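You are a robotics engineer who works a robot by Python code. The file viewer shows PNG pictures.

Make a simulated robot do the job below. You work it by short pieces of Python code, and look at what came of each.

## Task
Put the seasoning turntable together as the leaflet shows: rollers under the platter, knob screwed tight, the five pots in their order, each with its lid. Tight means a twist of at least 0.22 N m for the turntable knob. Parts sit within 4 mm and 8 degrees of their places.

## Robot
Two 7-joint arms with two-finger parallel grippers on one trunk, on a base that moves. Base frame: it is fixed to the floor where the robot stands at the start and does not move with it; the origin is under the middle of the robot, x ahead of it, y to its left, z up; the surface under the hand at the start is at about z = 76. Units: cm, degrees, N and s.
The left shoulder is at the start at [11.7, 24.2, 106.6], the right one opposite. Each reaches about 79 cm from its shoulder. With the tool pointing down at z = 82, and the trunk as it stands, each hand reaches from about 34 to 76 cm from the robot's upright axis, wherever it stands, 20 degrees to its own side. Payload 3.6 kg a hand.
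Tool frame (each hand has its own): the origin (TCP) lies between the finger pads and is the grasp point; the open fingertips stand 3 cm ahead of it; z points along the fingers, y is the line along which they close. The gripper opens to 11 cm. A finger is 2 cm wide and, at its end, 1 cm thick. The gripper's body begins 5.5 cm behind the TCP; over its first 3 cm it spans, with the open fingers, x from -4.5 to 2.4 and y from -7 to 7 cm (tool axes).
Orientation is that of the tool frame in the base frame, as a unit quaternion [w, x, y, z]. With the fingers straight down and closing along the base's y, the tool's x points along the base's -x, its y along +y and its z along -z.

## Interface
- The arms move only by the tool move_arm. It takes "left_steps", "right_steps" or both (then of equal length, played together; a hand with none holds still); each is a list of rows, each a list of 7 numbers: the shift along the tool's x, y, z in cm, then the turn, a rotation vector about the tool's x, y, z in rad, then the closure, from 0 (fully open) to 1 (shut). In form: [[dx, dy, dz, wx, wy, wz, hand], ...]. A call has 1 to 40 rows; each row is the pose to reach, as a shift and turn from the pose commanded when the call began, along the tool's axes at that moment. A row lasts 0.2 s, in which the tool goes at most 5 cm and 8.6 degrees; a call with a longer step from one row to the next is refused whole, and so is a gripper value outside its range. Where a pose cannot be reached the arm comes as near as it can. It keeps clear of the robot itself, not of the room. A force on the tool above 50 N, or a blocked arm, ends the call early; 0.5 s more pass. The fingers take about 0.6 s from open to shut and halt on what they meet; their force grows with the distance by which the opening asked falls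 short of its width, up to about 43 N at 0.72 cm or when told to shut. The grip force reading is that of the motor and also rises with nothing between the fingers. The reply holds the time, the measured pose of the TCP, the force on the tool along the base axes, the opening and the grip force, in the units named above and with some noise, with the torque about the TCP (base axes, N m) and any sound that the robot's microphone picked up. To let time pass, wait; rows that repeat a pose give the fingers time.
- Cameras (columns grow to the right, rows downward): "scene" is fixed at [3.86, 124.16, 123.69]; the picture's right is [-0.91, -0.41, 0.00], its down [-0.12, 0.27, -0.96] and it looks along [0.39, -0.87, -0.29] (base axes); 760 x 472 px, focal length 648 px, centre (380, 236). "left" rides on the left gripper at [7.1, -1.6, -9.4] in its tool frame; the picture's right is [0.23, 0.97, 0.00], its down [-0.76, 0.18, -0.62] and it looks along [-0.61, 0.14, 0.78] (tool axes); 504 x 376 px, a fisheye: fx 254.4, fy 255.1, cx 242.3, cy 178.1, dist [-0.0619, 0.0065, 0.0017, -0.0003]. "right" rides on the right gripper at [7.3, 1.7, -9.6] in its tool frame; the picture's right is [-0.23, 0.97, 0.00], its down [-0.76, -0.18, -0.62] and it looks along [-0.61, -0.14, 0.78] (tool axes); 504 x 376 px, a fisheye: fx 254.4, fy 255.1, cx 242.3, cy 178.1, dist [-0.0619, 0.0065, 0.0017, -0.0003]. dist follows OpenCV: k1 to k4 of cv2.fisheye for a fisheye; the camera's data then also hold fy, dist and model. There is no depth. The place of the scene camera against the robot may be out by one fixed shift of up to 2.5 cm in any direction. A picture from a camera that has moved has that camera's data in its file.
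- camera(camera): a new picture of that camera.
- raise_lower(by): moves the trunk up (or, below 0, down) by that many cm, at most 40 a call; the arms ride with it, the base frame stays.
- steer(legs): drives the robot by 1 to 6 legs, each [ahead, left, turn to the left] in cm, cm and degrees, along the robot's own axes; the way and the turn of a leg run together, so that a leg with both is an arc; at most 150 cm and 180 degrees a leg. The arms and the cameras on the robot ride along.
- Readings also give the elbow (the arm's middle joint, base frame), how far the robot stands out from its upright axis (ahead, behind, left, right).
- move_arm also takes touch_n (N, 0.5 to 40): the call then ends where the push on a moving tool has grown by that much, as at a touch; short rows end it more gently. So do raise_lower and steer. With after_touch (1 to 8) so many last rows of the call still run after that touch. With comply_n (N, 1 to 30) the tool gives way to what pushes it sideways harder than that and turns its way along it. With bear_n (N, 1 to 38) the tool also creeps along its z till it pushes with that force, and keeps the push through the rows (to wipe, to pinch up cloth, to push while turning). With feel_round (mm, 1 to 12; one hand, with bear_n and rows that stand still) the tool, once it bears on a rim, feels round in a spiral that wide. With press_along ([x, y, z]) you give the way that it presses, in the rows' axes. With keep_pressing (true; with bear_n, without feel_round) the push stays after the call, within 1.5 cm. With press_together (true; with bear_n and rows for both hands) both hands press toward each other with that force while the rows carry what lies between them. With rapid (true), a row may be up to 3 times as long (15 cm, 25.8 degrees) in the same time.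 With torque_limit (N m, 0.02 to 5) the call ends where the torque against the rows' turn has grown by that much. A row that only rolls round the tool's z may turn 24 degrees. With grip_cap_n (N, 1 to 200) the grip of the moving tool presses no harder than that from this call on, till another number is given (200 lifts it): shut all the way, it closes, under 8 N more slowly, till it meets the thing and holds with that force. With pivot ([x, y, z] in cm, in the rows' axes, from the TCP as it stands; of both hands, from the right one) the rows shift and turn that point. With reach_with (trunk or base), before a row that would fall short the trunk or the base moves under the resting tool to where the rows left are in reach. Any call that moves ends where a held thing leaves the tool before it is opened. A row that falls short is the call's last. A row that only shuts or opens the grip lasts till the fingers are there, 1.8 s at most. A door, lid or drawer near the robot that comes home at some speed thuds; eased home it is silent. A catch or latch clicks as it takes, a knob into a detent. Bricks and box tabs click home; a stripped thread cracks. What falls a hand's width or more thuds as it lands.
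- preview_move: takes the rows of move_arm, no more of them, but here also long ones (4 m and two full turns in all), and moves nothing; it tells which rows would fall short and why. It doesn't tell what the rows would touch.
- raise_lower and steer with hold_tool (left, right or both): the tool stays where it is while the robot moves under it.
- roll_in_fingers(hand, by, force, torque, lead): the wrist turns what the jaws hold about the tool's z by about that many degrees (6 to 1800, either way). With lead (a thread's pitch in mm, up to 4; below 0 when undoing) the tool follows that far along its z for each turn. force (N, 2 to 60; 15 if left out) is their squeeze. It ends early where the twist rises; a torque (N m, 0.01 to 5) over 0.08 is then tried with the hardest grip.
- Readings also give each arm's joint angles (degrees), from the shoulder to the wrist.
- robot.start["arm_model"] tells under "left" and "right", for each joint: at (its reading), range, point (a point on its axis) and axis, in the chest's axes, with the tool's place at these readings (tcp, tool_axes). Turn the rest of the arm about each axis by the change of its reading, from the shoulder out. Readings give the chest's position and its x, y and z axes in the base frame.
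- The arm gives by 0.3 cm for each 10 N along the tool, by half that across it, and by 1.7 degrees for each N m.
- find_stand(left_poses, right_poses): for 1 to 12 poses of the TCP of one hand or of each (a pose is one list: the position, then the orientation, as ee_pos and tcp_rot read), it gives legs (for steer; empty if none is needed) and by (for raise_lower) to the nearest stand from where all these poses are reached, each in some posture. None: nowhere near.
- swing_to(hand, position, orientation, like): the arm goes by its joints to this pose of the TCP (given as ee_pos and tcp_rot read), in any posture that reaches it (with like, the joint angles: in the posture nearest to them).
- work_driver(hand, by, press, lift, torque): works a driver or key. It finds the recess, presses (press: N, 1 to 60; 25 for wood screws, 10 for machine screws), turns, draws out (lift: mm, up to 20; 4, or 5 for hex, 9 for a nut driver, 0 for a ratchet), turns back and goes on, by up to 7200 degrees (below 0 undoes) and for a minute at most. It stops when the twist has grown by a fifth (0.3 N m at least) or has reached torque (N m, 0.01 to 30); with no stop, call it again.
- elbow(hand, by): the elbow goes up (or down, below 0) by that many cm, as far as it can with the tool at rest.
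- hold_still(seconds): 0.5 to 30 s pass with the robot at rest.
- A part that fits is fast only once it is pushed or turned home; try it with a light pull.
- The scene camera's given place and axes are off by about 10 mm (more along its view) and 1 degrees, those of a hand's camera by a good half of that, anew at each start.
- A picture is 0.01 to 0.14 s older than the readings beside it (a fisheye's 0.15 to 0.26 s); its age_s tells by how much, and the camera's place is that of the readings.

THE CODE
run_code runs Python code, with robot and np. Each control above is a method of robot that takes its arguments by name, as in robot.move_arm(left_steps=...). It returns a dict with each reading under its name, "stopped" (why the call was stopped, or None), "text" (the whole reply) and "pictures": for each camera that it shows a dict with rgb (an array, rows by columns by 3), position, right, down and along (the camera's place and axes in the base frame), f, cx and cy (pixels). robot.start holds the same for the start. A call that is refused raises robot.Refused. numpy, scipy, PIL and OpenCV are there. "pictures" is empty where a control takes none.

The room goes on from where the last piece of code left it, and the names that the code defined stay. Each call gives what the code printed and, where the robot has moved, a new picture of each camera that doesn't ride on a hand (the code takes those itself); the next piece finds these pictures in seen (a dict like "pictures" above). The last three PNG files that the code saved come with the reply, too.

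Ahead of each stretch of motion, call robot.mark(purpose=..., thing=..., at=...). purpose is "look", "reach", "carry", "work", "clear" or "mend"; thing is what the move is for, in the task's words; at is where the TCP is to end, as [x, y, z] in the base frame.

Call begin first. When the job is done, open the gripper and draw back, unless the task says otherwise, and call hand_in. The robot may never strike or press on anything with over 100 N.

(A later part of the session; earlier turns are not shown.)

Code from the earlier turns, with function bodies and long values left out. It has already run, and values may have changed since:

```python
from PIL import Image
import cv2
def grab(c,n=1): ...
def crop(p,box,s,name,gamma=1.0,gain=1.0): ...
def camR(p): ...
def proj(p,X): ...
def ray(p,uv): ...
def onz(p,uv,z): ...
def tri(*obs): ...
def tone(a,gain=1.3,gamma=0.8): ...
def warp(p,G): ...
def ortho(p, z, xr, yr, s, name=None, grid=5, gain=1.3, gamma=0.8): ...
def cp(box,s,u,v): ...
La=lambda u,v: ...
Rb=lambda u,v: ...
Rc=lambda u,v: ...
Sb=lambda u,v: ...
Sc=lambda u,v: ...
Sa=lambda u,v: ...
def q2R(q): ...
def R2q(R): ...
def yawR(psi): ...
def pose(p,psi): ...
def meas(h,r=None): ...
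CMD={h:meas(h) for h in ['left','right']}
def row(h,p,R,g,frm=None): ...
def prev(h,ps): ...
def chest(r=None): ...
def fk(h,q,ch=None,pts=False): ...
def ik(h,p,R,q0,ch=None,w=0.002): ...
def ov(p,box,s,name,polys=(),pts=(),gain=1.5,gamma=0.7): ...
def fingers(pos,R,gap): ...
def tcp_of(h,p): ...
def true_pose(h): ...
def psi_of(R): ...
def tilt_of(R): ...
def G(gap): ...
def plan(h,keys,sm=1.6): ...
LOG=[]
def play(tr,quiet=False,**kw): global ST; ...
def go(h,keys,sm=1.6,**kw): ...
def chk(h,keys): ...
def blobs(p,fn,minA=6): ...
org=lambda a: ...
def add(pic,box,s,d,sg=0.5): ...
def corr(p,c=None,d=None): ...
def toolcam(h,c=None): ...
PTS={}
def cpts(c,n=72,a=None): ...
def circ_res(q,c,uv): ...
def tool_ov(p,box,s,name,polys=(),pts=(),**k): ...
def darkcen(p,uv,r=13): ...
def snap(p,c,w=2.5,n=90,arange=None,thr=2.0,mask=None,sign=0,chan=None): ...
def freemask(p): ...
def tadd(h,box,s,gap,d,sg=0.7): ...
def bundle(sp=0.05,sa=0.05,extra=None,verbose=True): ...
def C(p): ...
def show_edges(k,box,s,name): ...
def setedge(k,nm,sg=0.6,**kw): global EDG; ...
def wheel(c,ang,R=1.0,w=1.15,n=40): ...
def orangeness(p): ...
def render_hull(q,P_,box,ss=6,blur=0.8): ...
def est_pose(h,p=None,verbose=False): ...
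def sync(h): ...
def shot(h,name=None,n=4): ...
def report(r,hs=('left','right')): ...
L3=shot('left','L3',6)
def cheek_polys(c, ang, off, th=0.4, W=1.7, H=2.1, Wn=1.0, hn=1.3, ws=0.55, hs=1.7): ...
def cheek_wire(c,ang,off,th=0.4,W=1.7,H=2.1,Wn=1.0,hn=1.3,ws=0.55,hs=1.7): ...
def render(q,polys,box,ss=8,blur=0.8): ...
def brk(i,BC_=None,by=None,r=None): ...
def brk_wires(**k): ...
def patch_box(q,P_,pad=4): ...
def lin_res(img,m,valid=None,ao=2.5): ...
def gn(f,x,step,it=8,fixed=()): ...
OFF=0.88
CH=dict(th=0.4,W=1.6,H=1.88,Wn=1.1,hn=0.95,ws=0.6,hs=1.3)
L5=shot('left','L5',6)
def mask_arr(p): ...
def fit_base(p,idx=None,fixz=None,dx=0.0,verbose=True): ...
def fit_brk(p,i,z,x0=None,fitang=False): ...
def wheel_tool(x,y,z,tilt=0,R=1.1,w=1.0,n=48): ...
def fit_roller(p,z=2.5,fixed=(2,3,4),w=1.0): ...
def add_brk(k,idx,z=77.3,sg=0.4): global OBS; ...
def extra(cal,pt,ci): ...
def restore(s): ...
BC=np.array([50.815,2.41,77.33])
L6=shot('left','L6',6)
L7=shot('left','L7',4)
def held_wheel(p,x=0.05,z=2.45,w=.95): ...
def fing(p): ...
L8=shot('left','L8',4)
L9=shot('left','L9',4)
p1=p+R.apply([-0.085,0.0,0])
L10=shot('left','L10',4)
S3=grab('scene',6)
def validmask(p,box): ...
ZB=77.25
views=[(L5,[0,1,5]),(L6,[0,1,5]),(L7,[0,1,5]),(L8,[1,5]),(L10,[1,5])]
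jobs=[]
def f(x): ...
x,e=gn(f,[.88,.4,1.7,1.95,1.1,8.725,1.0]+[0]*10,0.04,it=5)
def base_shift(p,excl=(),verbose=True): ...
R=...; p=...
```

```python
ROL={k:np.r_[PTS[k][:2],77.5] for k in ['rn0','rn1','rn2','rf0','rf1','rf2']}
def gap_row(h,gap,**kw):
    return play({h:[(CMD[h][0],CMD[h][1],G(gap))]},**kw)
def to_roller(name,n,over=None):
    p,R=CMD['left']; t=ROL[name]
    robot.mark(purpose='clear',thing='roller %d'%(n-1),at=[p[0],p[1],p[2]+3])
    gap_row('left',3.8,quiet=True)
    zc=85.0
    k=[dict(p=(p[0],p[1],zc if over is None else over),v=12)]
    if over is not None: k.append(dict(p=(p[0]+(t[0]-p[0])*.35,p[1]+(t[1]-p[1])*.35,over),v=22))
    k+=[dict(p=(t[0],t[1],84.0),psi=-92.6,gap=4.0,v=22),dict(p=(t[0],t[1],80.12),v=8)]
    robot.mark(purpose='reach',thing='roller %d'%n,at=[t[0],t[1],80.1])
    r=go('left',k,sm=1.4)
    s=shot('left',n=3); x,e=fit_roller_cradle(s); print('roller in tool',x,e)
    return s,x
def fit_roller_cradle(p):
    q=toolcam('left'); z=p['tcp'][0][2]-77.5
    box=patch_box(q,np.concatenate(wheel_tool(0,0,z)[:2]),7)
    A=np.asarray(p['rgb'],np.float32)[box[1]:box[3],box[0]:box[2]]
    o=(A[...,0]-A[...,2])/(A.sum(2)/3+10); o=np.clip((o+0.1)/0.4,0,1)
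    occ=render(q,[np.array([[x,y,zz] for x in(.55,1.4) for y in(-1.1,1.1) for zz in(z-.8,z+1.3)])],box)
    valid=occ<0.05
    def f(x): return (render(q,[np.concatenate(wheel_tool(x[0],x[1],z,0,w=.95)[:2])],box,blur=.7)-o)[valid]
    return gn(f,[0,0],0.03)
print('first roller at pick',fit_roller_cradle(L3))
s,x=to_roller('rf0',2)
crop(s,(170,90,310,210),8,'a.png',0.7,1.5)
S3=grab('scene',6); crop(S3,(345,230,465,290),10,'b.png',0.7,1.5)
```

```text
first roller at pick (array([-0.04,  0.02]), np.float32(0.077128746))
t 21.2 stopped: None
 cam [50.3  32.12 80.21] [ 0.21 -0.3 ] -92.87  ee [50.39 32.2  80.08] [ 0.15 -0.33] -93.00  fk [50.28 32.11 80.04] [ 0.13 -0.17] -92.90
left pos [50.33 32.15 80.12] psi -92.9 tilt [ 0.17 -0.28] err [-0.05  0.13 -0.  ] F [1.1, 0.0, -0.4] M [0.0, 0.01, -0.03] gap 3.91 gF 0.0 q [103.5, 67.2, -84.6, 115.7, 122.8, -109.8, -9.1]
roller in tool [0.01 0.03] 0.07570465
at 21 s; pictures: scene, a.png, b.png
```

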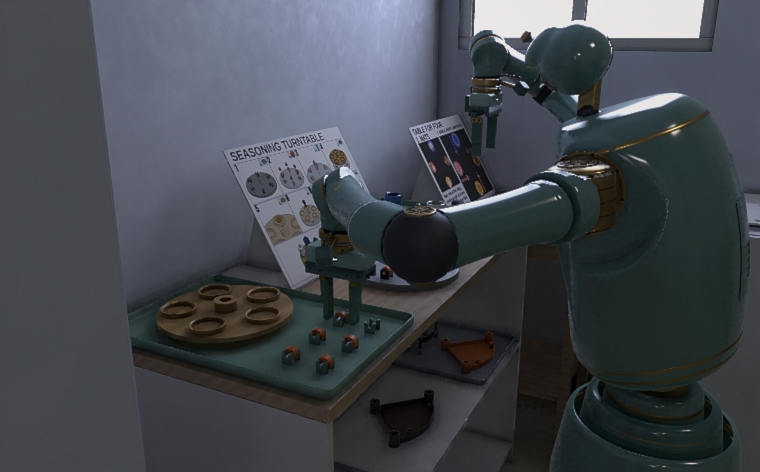

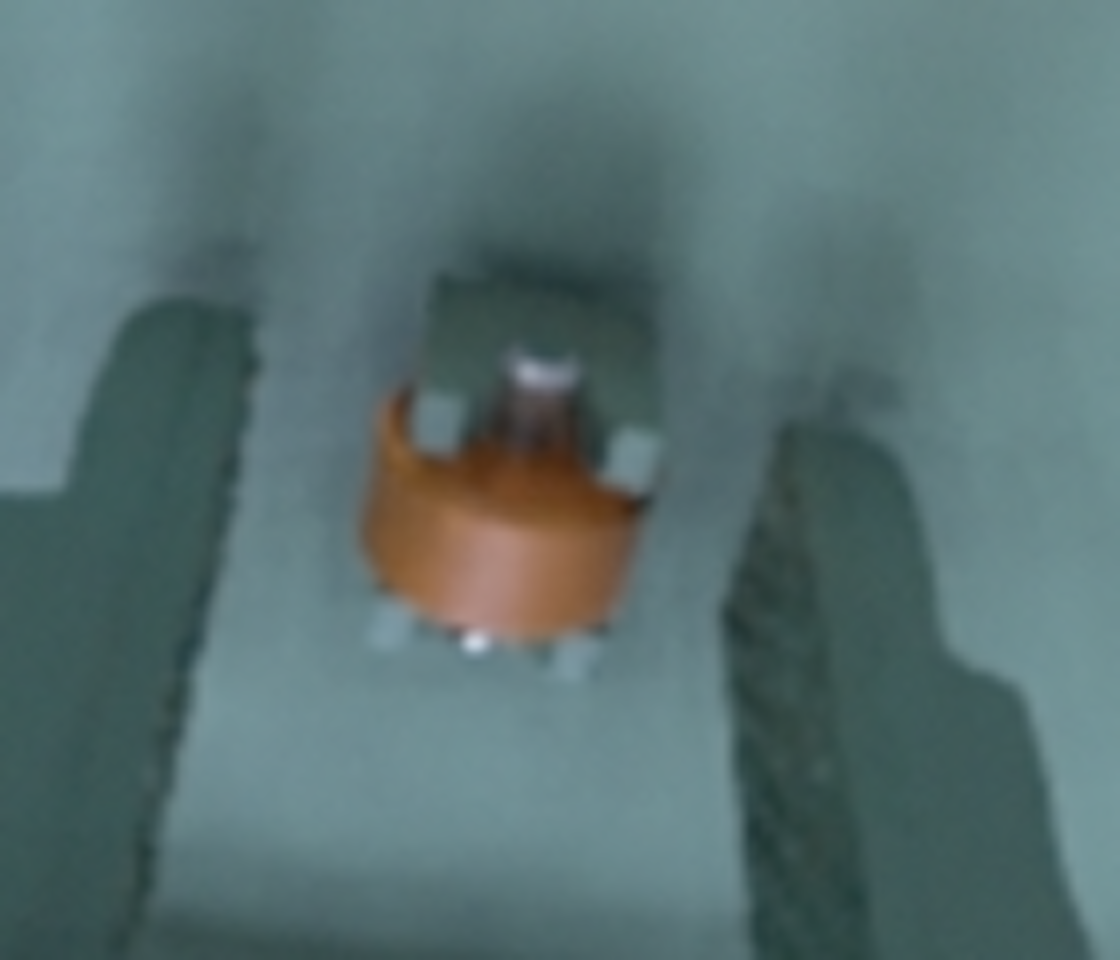

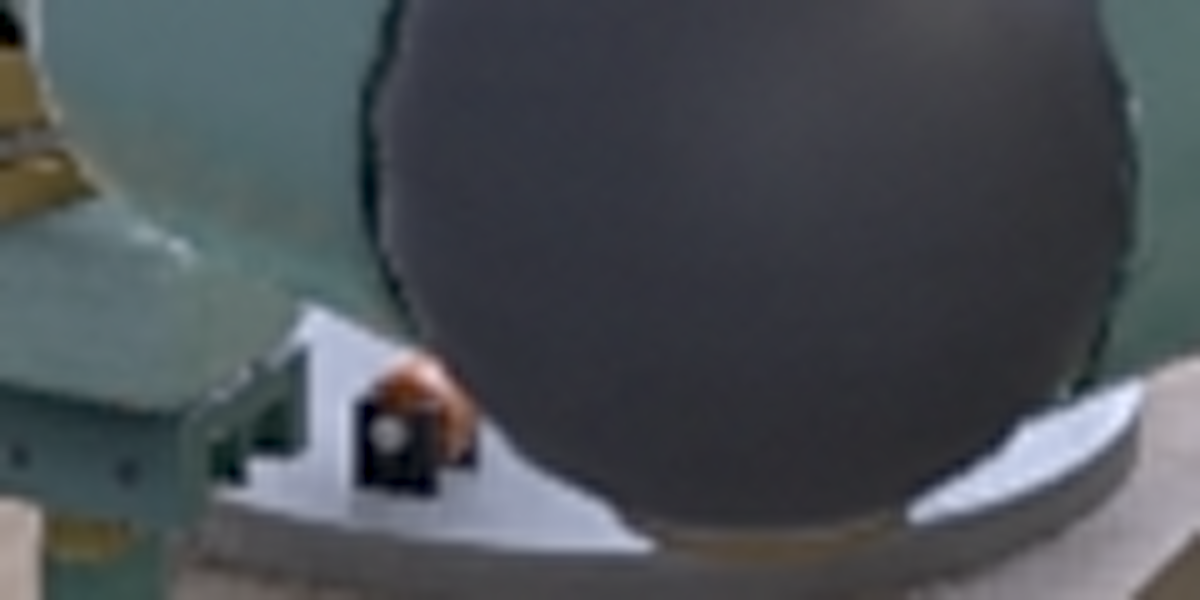

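```python
PSI={0:-92.75,1:-32.75,2:-152.75,3:-92.75,4:-32.75,5:-152.75}
DONE=[0]
def carry_roller(n,i,x,over=85.3,via=None):
    p,R=CMD['left']; p=p+R.apply([0,np.clip(x[1],-.3,.3) if abs(x[1])>.06 else 0,0])
    r=play({'left':[(p,R,1.0)]},grip_cap_n=12,quiet=True)
    zt=est_pose('left')[0][2]-77.5
    print('gap',r['left_finger_gap'],'F',r['left_contact_force'],'zt',zt)
    assert 1.95<r['left_finger_gap']<2.3
    c,a=brk(i); robot.mark(purpose='carry',thing='roller %d'%n,at=[c[0],c[1],81.3])
    k=[dict(p=p+[0,0,2.8],v=9),dict(p=(p[0]*.8+c[0]*.2,p[1]*.8+c[1]*.2,over),psi=-92.6+(PSI[i]+92.6)*.2,v=22)]
    if via is not None: k.append(dict(p=via[:3],psi=via[3],v=22))
    k+=[dict(p=(c[0],c[1],over),psi=PSI[i],v=22),dict(p=(c[0],c[1],83.4),v=6)]
    r=go('left',k,sm=1.4)
    return measure_roller(i,zt)
def measure_roller(i,zt):
    s=shot('left',n=5); d=base_shift(s,tuple([i])); a,R=s['tcp']
    b=R.inv().apply(brk(i)[0]+d-a); w,e=fit_roller(s,z=zt,w=.95)
    c,_,e2,v=fit_brk(s,i,BC[2]+d[2]); 
    off=np.array([b[0]-w[0]+0.03,b[1]-w[1],0])
    print('bracket in tool',b,'own fit',R.inv().apply(c-a),'roller',w[:2],e,'-> move',off)
    q=C(s); wires=[P_+d for P_ in brk_wires()]
    ov(q,(60,0,440,260),4,'a.png',wires+held_wheel(s,w[0],zt)+[cpts(np.r_[BC+d,11.47])])
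    return s,off,zt
s,off,zt=carry_roller(2,1,x)
```

```text
gap 2.11 F [2.2, 0.3, 0.8] zt 2.6555897485227007
t 25.8 stopped: None
 cam [43.6   7.11 83.42] [ 0.39 -0.18] -32.83  ee [43.61  7.08 83.4 ] [ 0.22 -0.06] -32.88  fk [43.45  6.95 83.33] [ 0.21 -0.08] -32.81
left pos [43.57  7.06 83.39] psi -32.8 tilt [ 0.28 -0.11] err [-0.1   0.05 -0.01] F [0.4, -0.6, -0.1] M [0.0, 0.02, 0.01] gap 2.11 gF 10.8 q [123.3, 26.8, -99.5, 122.9, 127.2, -96.8, 91.1]
circle [ 0.08  0.12 -0.18] [(0, [0.08, 0.14], 0.25), (2, [0.07, 0.12], 1.0)] -> [0.08 0.12]
bracket in tool [-0.08  0.14  6.24] own fit [-0.08  0.12  6.24] roller [0.04 0.01] 0.14518419 -> move [-0.09  0.14  0.  ]
at 26 s; pictures: scene, a.png
```

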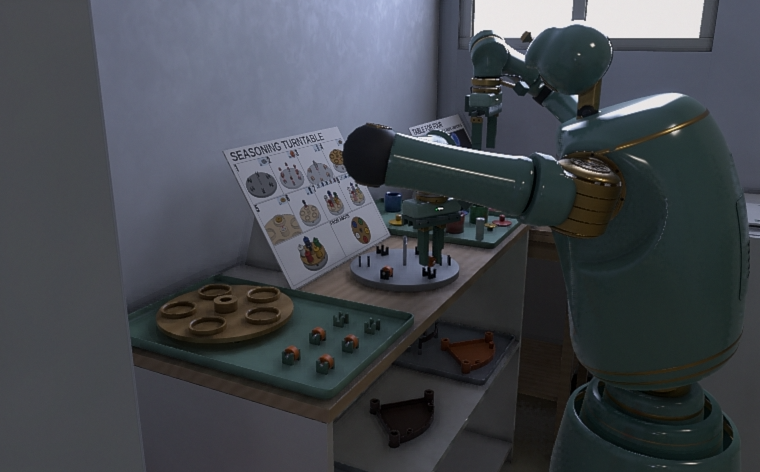

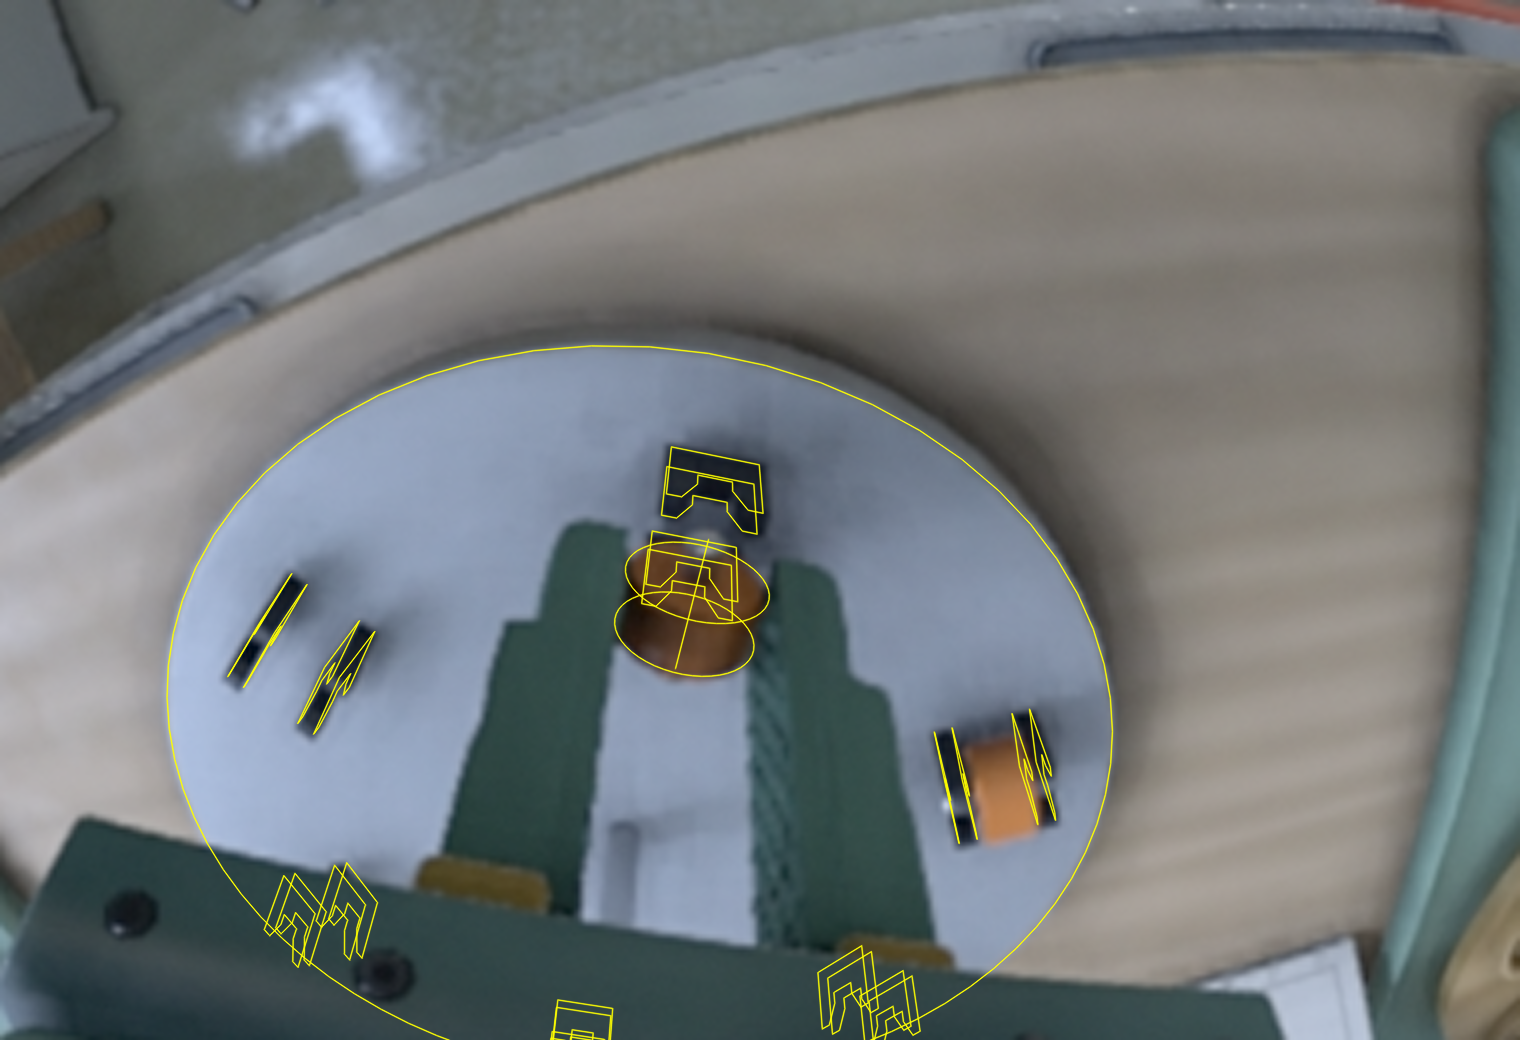

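```python
def insert_roller(i,off,zt):
    p,R=CMD['left']; p1=p+R.apply(off); dz=est_pose('left')[0][2]-p[2]
    seat=78.72+zt
    r=go('left',[dict(p=(p1[0],p1[1],p[2]-.25),t=0.25),dict(p=(p1[0],p1[1],seat-dz-.35),v=1.6)],sm=1.0,touch_n=4.5)
    s=shot('left',n=3); z=s['tcp'][0][2]; print('above seat',z-seat)
    crop(s,(170,90,310,210),8,'a.png',0.7,1.5)
    return z-seat
dz=insert_roller(1,off,zt)
```

```text
t 28.1 stopped: stopped in row 9 (left hand): the force on the tool changed by as much as was asked; the commanded pose now lies on the row's line, as far along as the tool got
 cam [43.76  7.01 81.32] [ 0.29 -0.09] -32.86  ee [43.78  7.06 81.42] [ 0.19 -0.17] -32.88  fk [43.67  7.06 81.4 ] [ 0.27 -0.06] -32.76
left pos [43.75  7.04 81.38] psi -32.8 tilt [ 0.25 -0.12] err [-0.07 -0.04  0.35] F [-1.3, 0.8, 2.7] M [0.0, 0.06, 0.0] gap 2.11 gF 10.2 q [120.7, 26.8, -100.8, 122.7, 123.4, -95.7, 90.8]
{'stopped in row 9 (left hand)': "the force on the tool changed by as much as was asked; the commanded pose now lies on the row's line, as far along as the tool got"}
above seat 0.0032244044112275105
at 28 s; pictures: scene, a.png
```

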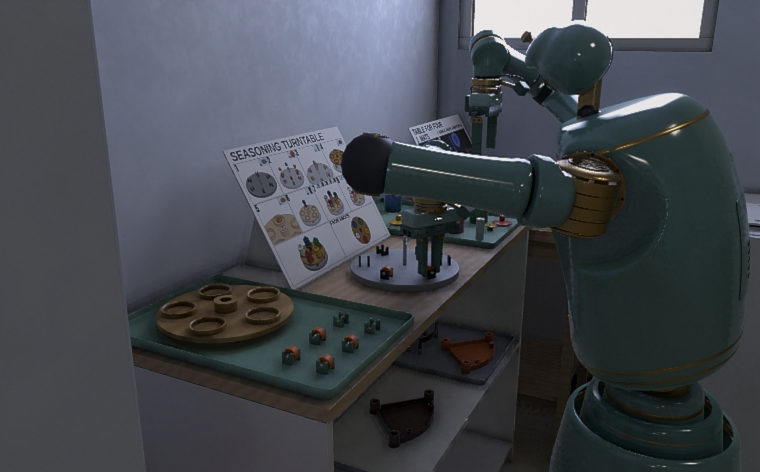

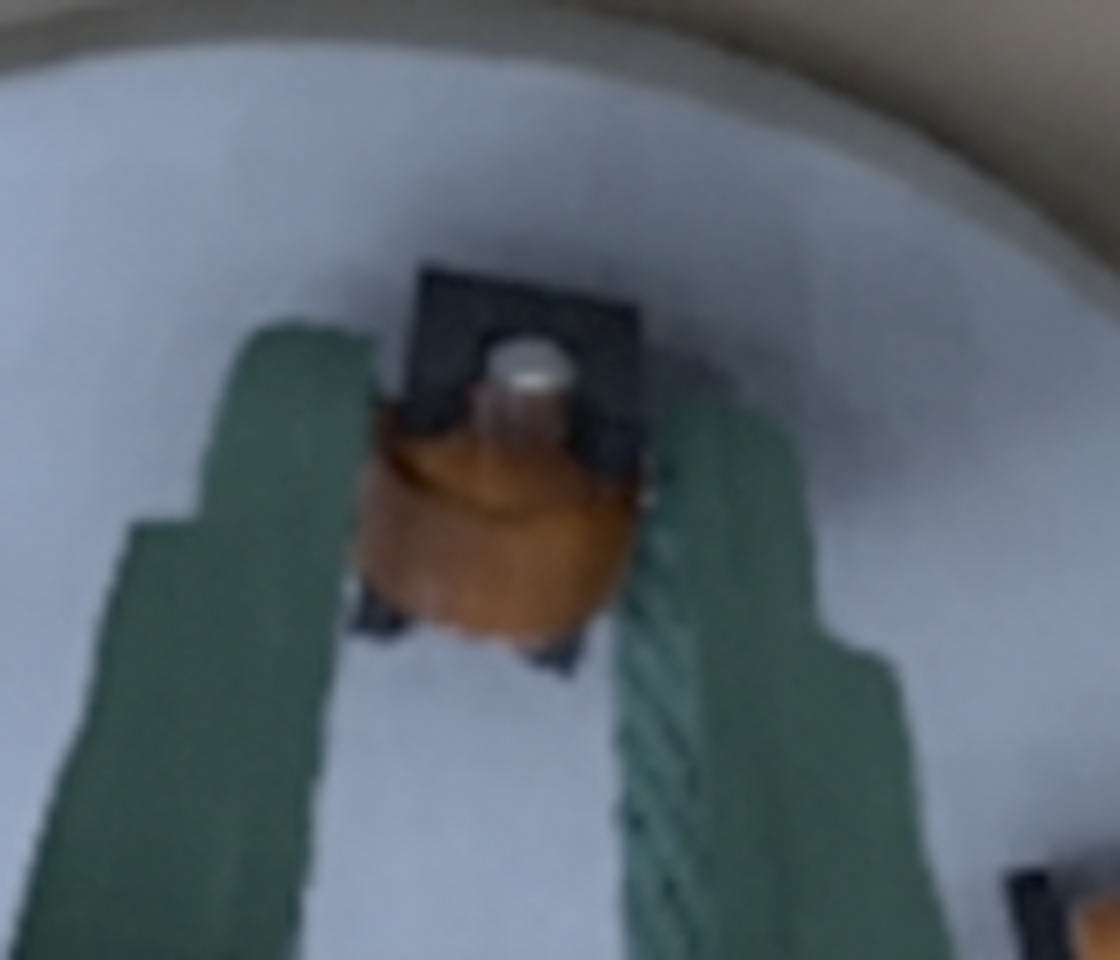

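```python
s,x=to_roller('rn1',3)
assert np.abs(x).max()<0.4
s,off,zt=carry_roller(3,2,x)
```

```text
t 31.7 stopped: None
 cam [44.74 40.   80.3 ] [-0.12 -0.17] -92.44  ee [44.77 39.97 80.18] [-0.16  0.  ] -92.59  fk [44.7  39.86 80.17] [-0.04 -0.03] -92.57
left pos [44.74 39.96 80.23] psi -92.5 tilt [-0.12 -0.07] err [-0.04  0.11  0.11] F [-0.6, 0.6, 0.2] M [-0.02, -0.01, 0.02] gap 3.94 gF 0.1 q [107.4, 84.7, -89.5, 121.8, 122.7, -107.0, -21.4]
roller in tool [ 0.1 -0. ] 0.0916947
gap 2.13 F [-1.0, -0.3, 1.6] zt 2.821954422896752
t 36.6 stopped: None
 cam [43.15 -1.63 83.36] [-0.33  0.07] -152.54  ee [43.14 -1.62 83.4 ] [-0.3   0.28] -152.46  fk [43.07 -1.6  83.33] [-0.09  0.18] -152.53
left pos [43.13 -1.62 83.37] psi -152.5 tilt [-0.26  0.17] err [-0.13 -0.14 -0.03] F [0.2, 0.3, -0.4] M [-0.03, -0.01, 0.01] gap 2.1 gF 10.9 q [111.3, 11.0, -87.6, 111.3, 129.0, -112.6, -15.3]
circle [-0.05 -0.   -0.18] [(1, [-0.12, 0.0], 0.55), (3, [-0.06, 0.22], 1.0)] -> [-0.05  0.07]
bracket in tool [ 0.18 -0.12  6.21] own fit [ 0.12 -0.03  6.21] roller [-0.14  0.  ] 0.23971899 -> move [ 0.36 -0.12  0.  ]
at 37 s; pictures: scene, a.png
```

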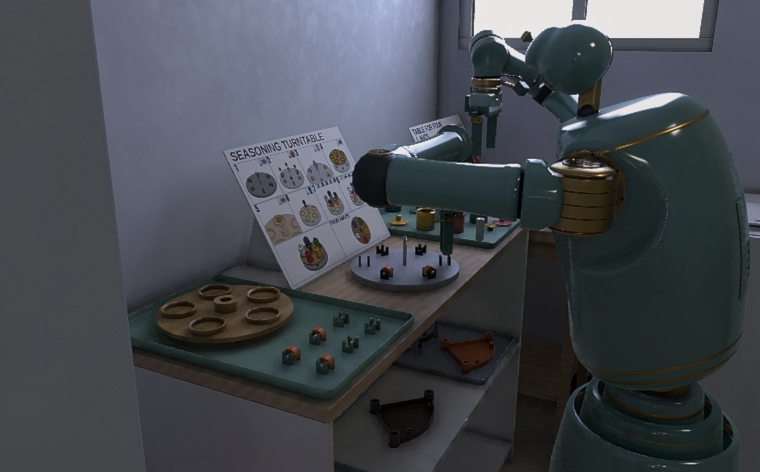

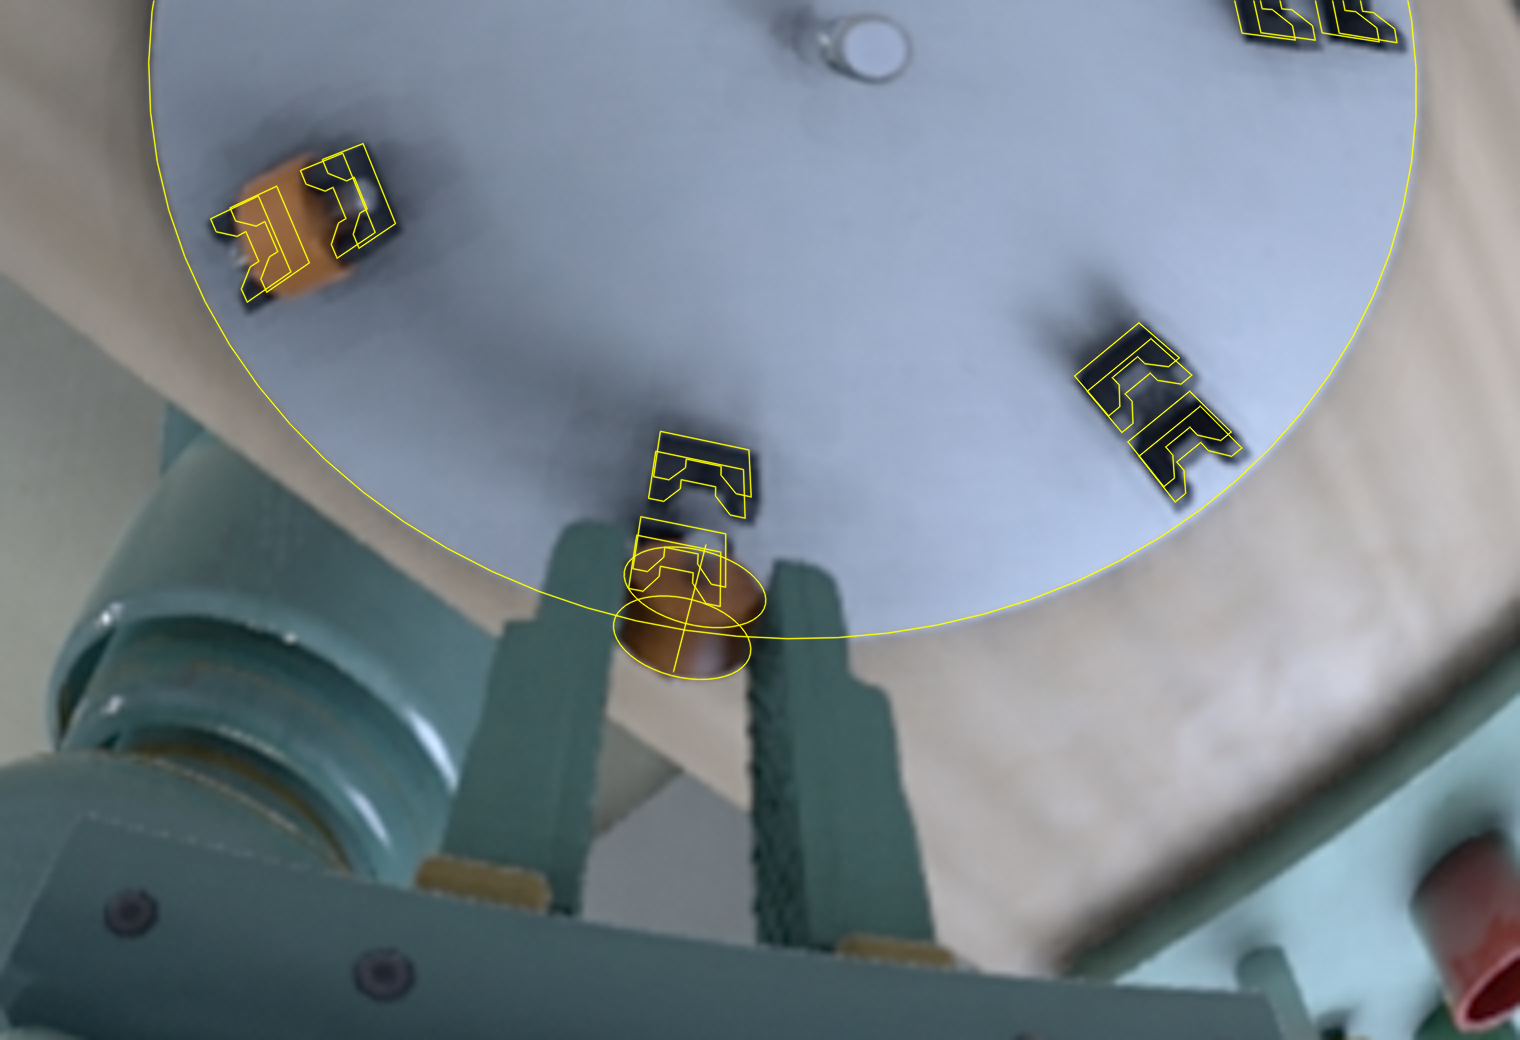

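```python
def fit_roller(p,z=2.5,fixed=(2,3,4),w=1.0):
    q=toolcam('left'); box=patch_box(q,np.concatenate(wheel_tool(0,0,z)[:2]),5)
    A=np.asarray(p['rgb'],np.float32)[box[1]:box[3],box[0]:box[2]]
    o=(A[...,0]-A[...,2])/(A.sum(2)/3+10)
    low=A[-7:,A.shape[1]//2-8:A.shape[1]//2+2].reshape(-1,3).mean(0); ob=(low[0]-low[2])/(low.mean()+10)
    lo=np.full(o.shape,-0.1); 
    if ob>-0.05: lo[o.shape[0]//2+6:]=ob+0.1
    o=np.clip((o-lo)/0.4,0,1)
    ax=render(q,[np.array([[x,.35*np.cos(t),z+.35*np.sin(t)] for x in(.3,1.3) for t in np.linspace(0,6.28,12)])],box)
    valid=ax<0.05
    def f(x):
        m=render(q,[np.concatenate(wheel_tool(x[0],x[1],x[2],x[3],w=x[4])[:2])],box,blur=.7)
        return (m-o)[valid]
    x,e=gn(f,[0,0,z,0,w],0.03,fixed=fixed); return x,e
print(fit_roller(s,z=2.75,w=.95),fit_roller(L6,z=2.62,w=.95))
a1=tool_ov(s,(195,95,275,185),9,None,wheel_tool(0.0,0,2.75,w=.95)); a2=tool_ov(L6,(195,95,275,185),9,None,wheel_tool(-0.01,0,2.62,w=.95))
Image.fromarray(np.hstack([a1,a2])).save('a.png')
a1=tool_ov(s,(195,95,275,185),9,None); a2=tool_ov(L6,(195,95,275,185),9,None)
Image.fromarray(np.hstack([a1,a2])).save('b.png')
print([ (l[2][0],l[3]['left_ee_pos']) for l in LOG[-3:]])
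```

```text
(array([ 0.02, -0.03,  2.75,  0.  ,  0.95]), np.float64(0.2855334538400724)) (array([-0.01, -0.01,  2.62,  0.  ,  0.95]), np.float64(0.09796793358202348))
[(array([44.74, 40.  , 80.3 ]), [44.77, 39.97, 80.18]), (array([44.78, 39.96, 80.35]), [44.87, 39.86, 80.34]), (array([43.15, -1.63, 83.36]), [43.14, -1.62, 83.4])]
at 37 s; pictures: a.png, b.png
```

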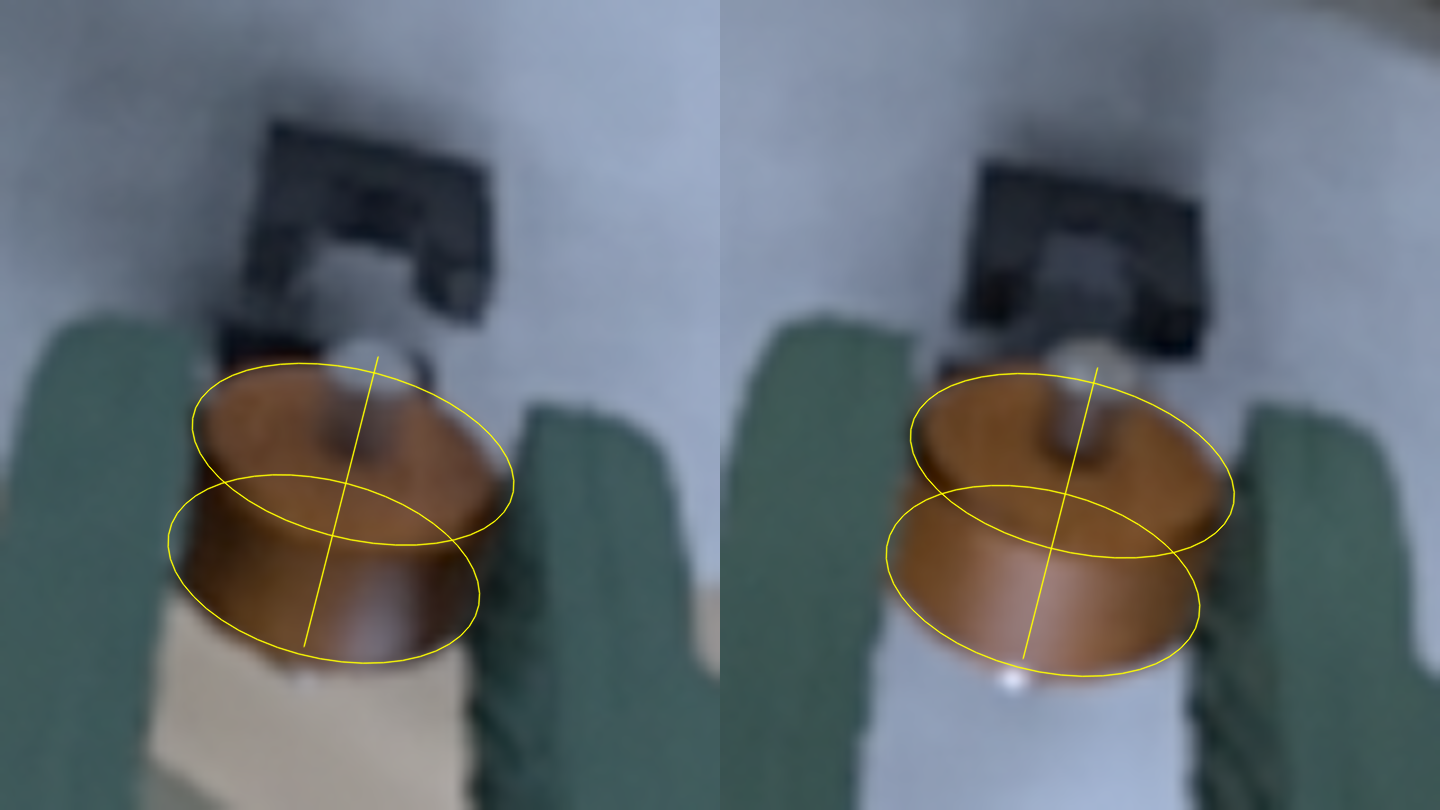

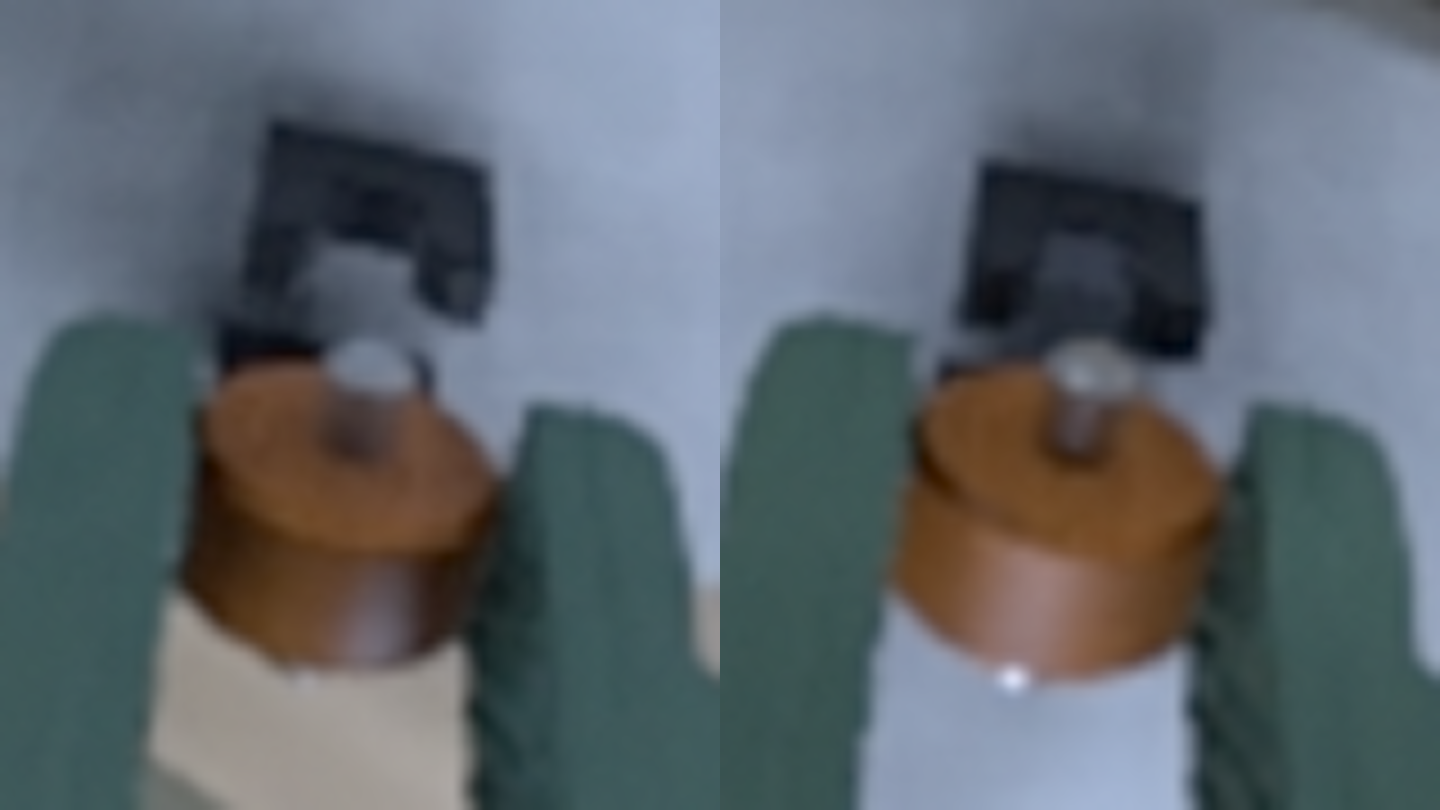

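```python
dz=insert_roller(2,np.array([0.16,-0.05,0]),2.75)
```

```text
t 38.9 stopped: stopped in row 9 (left hand): the force on the tool changed by as much as was asked; the commanded pose now lies on the row's line, as far along as the tool got
 cam [43.36 -1.32 81.55] [-0.31  0.04] -152.48  ee [43.37 -1.32 81.52] [-0.28  0.17] -152.46  fk [43.32 -1.42 81.49] [-0.28  0.11] -152.41
left pos [43.36 -1.34 81.53] psi -152.5 tilt [-0.29  0.1 ] err [-0.02  0.02  0.37] F [-1.7, 0.7, 1.5] M [-0.01, 0.04, -0.02] gap 2.1 gF 10.3 q [107.8, 11.4, -87.7, 111.1, 126.0, -113.2, -15.6]
{'stopped in row 9 (left hand)': "the force on the tool changed by as much as was asked; the commanded pose now lies on the row's line, as far along as the tool got"}
above seat 0.05569881585432768
at 39 s; pictures: scene, a.png
```

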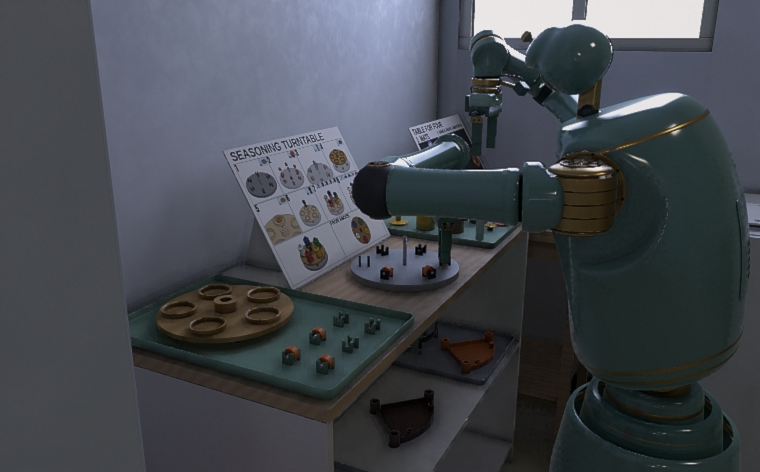

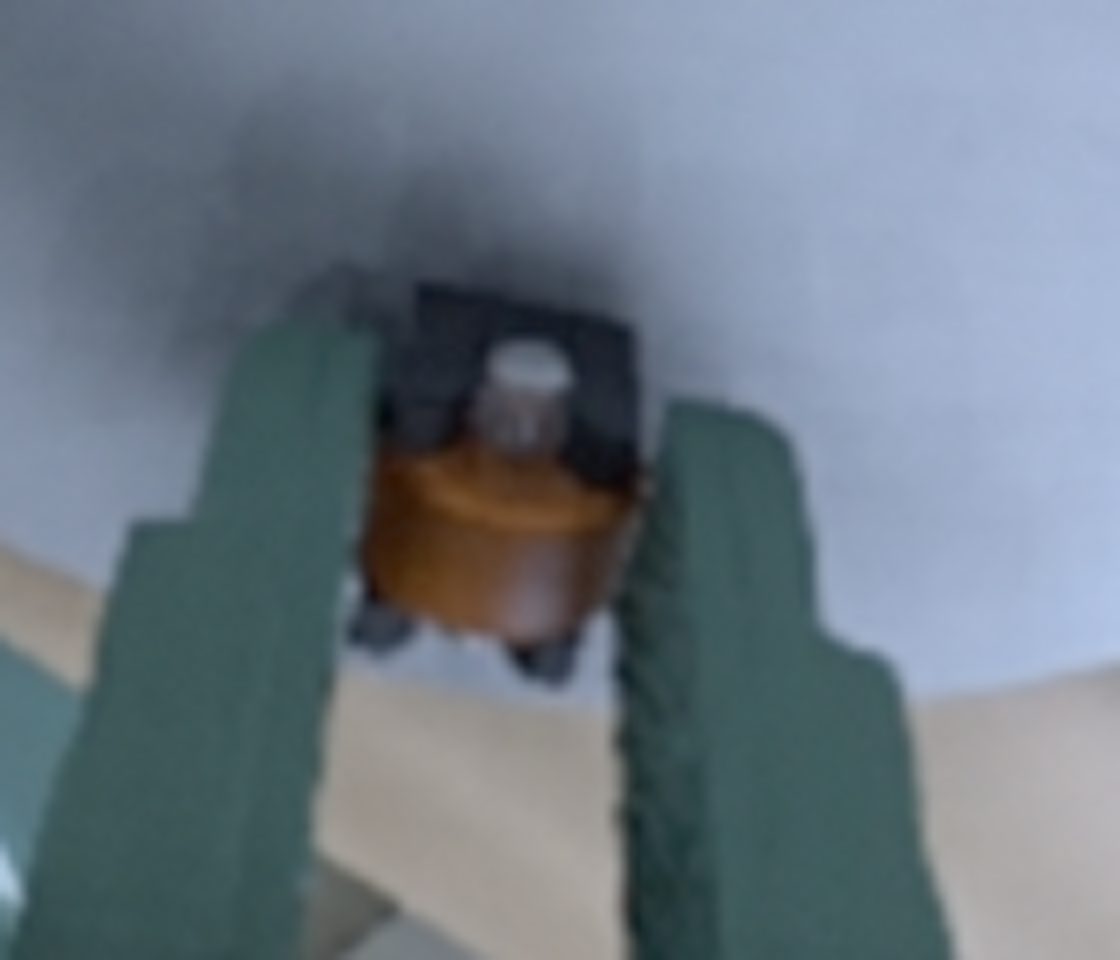

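```python
s,x=to_roller('rf1',4)
assert np.abs(x).max()<0.4
s,off,zt=carry_roller(4,5,x)
def cmp_roller(s,x,zt):
    a1=tool_ov(s,(195,95,275,185),9,None,wheel_tool(x,0,zt,w=.95)); a2=tool_ov(L6,(195,95,275,185),9,None,wheel_tool(-0.01,0,2.62,w=.95))
    Image.fromarray(np.hstack([a1,a2])).save('b.png')
cmp_roller(s,fit_roller(s,z=zt,w=.95)[0][0],zt)
```

```text
t 42.9 stopped: None
 cam [51.05 39.64 80.19] [ 0.03 -0.01] -92.67  ee [50.95 39.72 80.07] [0.   0.16] -92.59  fk [51.   39.66 80.28] [0.09 0.14] -92.65
left pos [51.   39.68 80.16] psi -92.6 tilt [0.04 0.09] err [0.28 0.1  0.04] F [0.1, -0.5, -0.2] M [0.0, 0.0, -0.01] gap 3.9 gF 0.0 q [104.3, 74.1, -85.9, 108.3, 122.6, -108.3, -23.8]
roller in tool [-0.17 -0.27] 0.103740916
gap 2.41 F [-0.5, 0.3, -0.1] zt 2.688017059550674
Traceback (most recent call last):
  File "code43", line 4, in <module>
    s,off,zt=carry_roller(4,5,x)
             ~~~~~~~~~~~~^^^^^^^
  File "code38", line 9, in carry_roller
    assert 1.95<r['left_finger_gap']<2.3
           ^^^^^^^^^^^^^^^^^^^^^^^^^^^^^
AssertionError
at 44 s; pictures: scene
```

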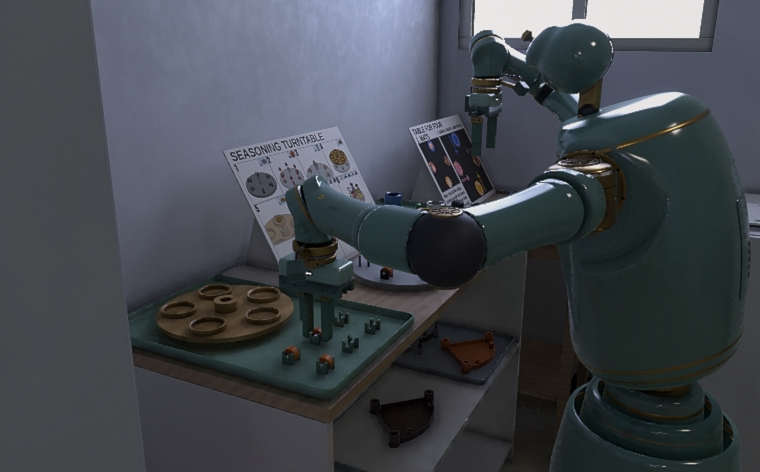

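```python
s=shot('left',n=4); crop(s,(170,90,310,210),8,'a.png',0.7,1.5); print(fit_roller_cradle(s), s['tcp'][0])
```

```text
(array([-0.22,  0.02]), np.float32(0.15946865)) [50.77 39.75 80.19]
at 44 s; pictures: a.png
```

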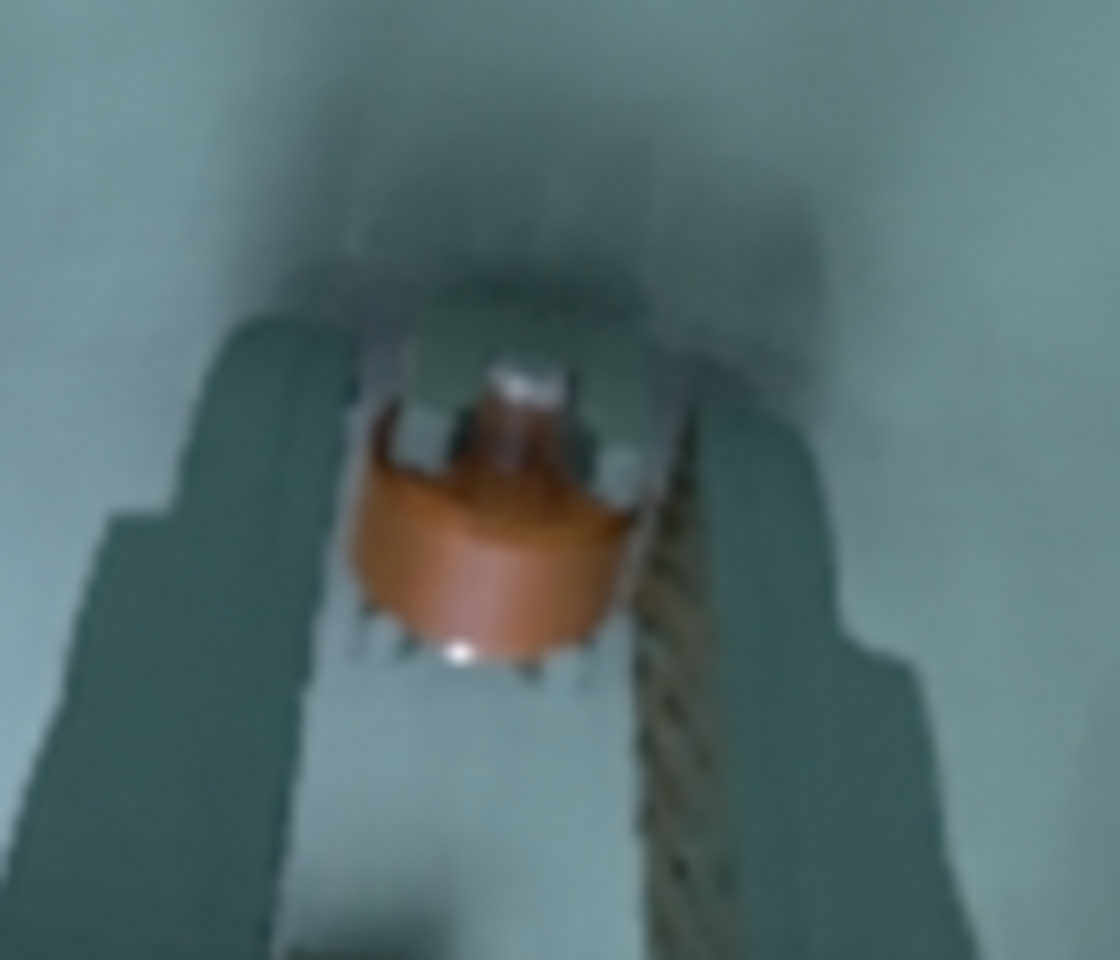

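```python
def carry_roller(n,i,x,over=85.3,via=None):
    p,R=CMD['left']; rows=[]
    if abs(x[1])>.1:
        p=p+R.apply([0,np.clip(x[1],-.35,.35),0]); rows.append((p,R,G(3.0)))
    r=play({'left':rows+[(p,R,1.0)]},grip_cap_n=12,quiet=True)
    if r['left_finger_gap']>2.25: r=play({'left':[(p,R,1.0)]*2},quiet=True)
    zt=est_pose('left')[0][2]-77.5
    print('gap',r['left_finger_gap'],'F',r['left_contact_force'],'zt',zt)
    assert 1.95<r['left_finger_gap']<2.25
    c,a=brk(i); robot.mark(purpose='carry',thing='roller %d'%n,at=[c[0],c[1],81.3])
    k=[dict(p=p+[0,0,2.8],v=9),dict(p=(p[0]*.8+c[0]*.2,p[1]*.8+c[1]*.2,over),psi=-92.6+(PSI[i]+92.6)*.2,v=22)]
    if via is not None: k.append(dict(p=via[:3],psi=via[3],v=22))
    k+=[dict(p=(c[0],c[1],over),psi=PSI[i],v=22),dict(p=(c[0],c[1],83.45),v=6)]
    r=go('left',k,sm=1.4)
    return measure_roller(i,zt)
def cmp_roller(s,x,zt):
    a1=tool_ov(s,(195,95,275,185),9,None,wheel_tool(x,0,zt,w=.95)); a2=tool_ov(L6,(195,95,275,185),9,None,wheel_tool(-0.01,0,2.62,w=.95))
    Image.fromarray(np.hstack([a1,a2])).save('b.png')
s,off,zt=carry_roller(4,5,[0,0])
cmp_roller(s,fit_roller(s,z=zt,w=.95)[0][0],zt)
```

```text
gap 2.11 F [-0.2, -0.7, 0.1] zt 2.702202796519714
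t 47.6 stopped: None
 cam [58.44  6.29 83.61] [-0.06 -0.12] -152.92  ee [58.44  6.38 83.67] [0. 0.] -152.93  fk [58.43  6.33 83.64] [ 0.16 -0.03] -152.80
left pos [58.44  6.33 83.64] psi -152.9 tilt [ 0.01 -0.05] err [0.06 0.03 0.19] F [-0.5, -0.1, -0.1] M [0.0, -0.01, 0.01] gap 2.14 gF 10.9 q [107.1, 19.0, -81.9, 86.7, 127.2, -119.5, -44.9]
circle [-0.15  0.24 -0.1 ] [(0, [-0.12, 0.22], 0.64), (4, [-0.07, 0.17], 0.67)] -> [-0.12  0.22]
bracket in tool [-0.08 -0.26  6.41] own fit [-0.07 -0.21  6.41] roller [-0.03 -0.03] 0.2501957600104195 -> move [-0.02 -0.23  0.  ]
at 48 s; pictures: scene, a.png, b.png
```

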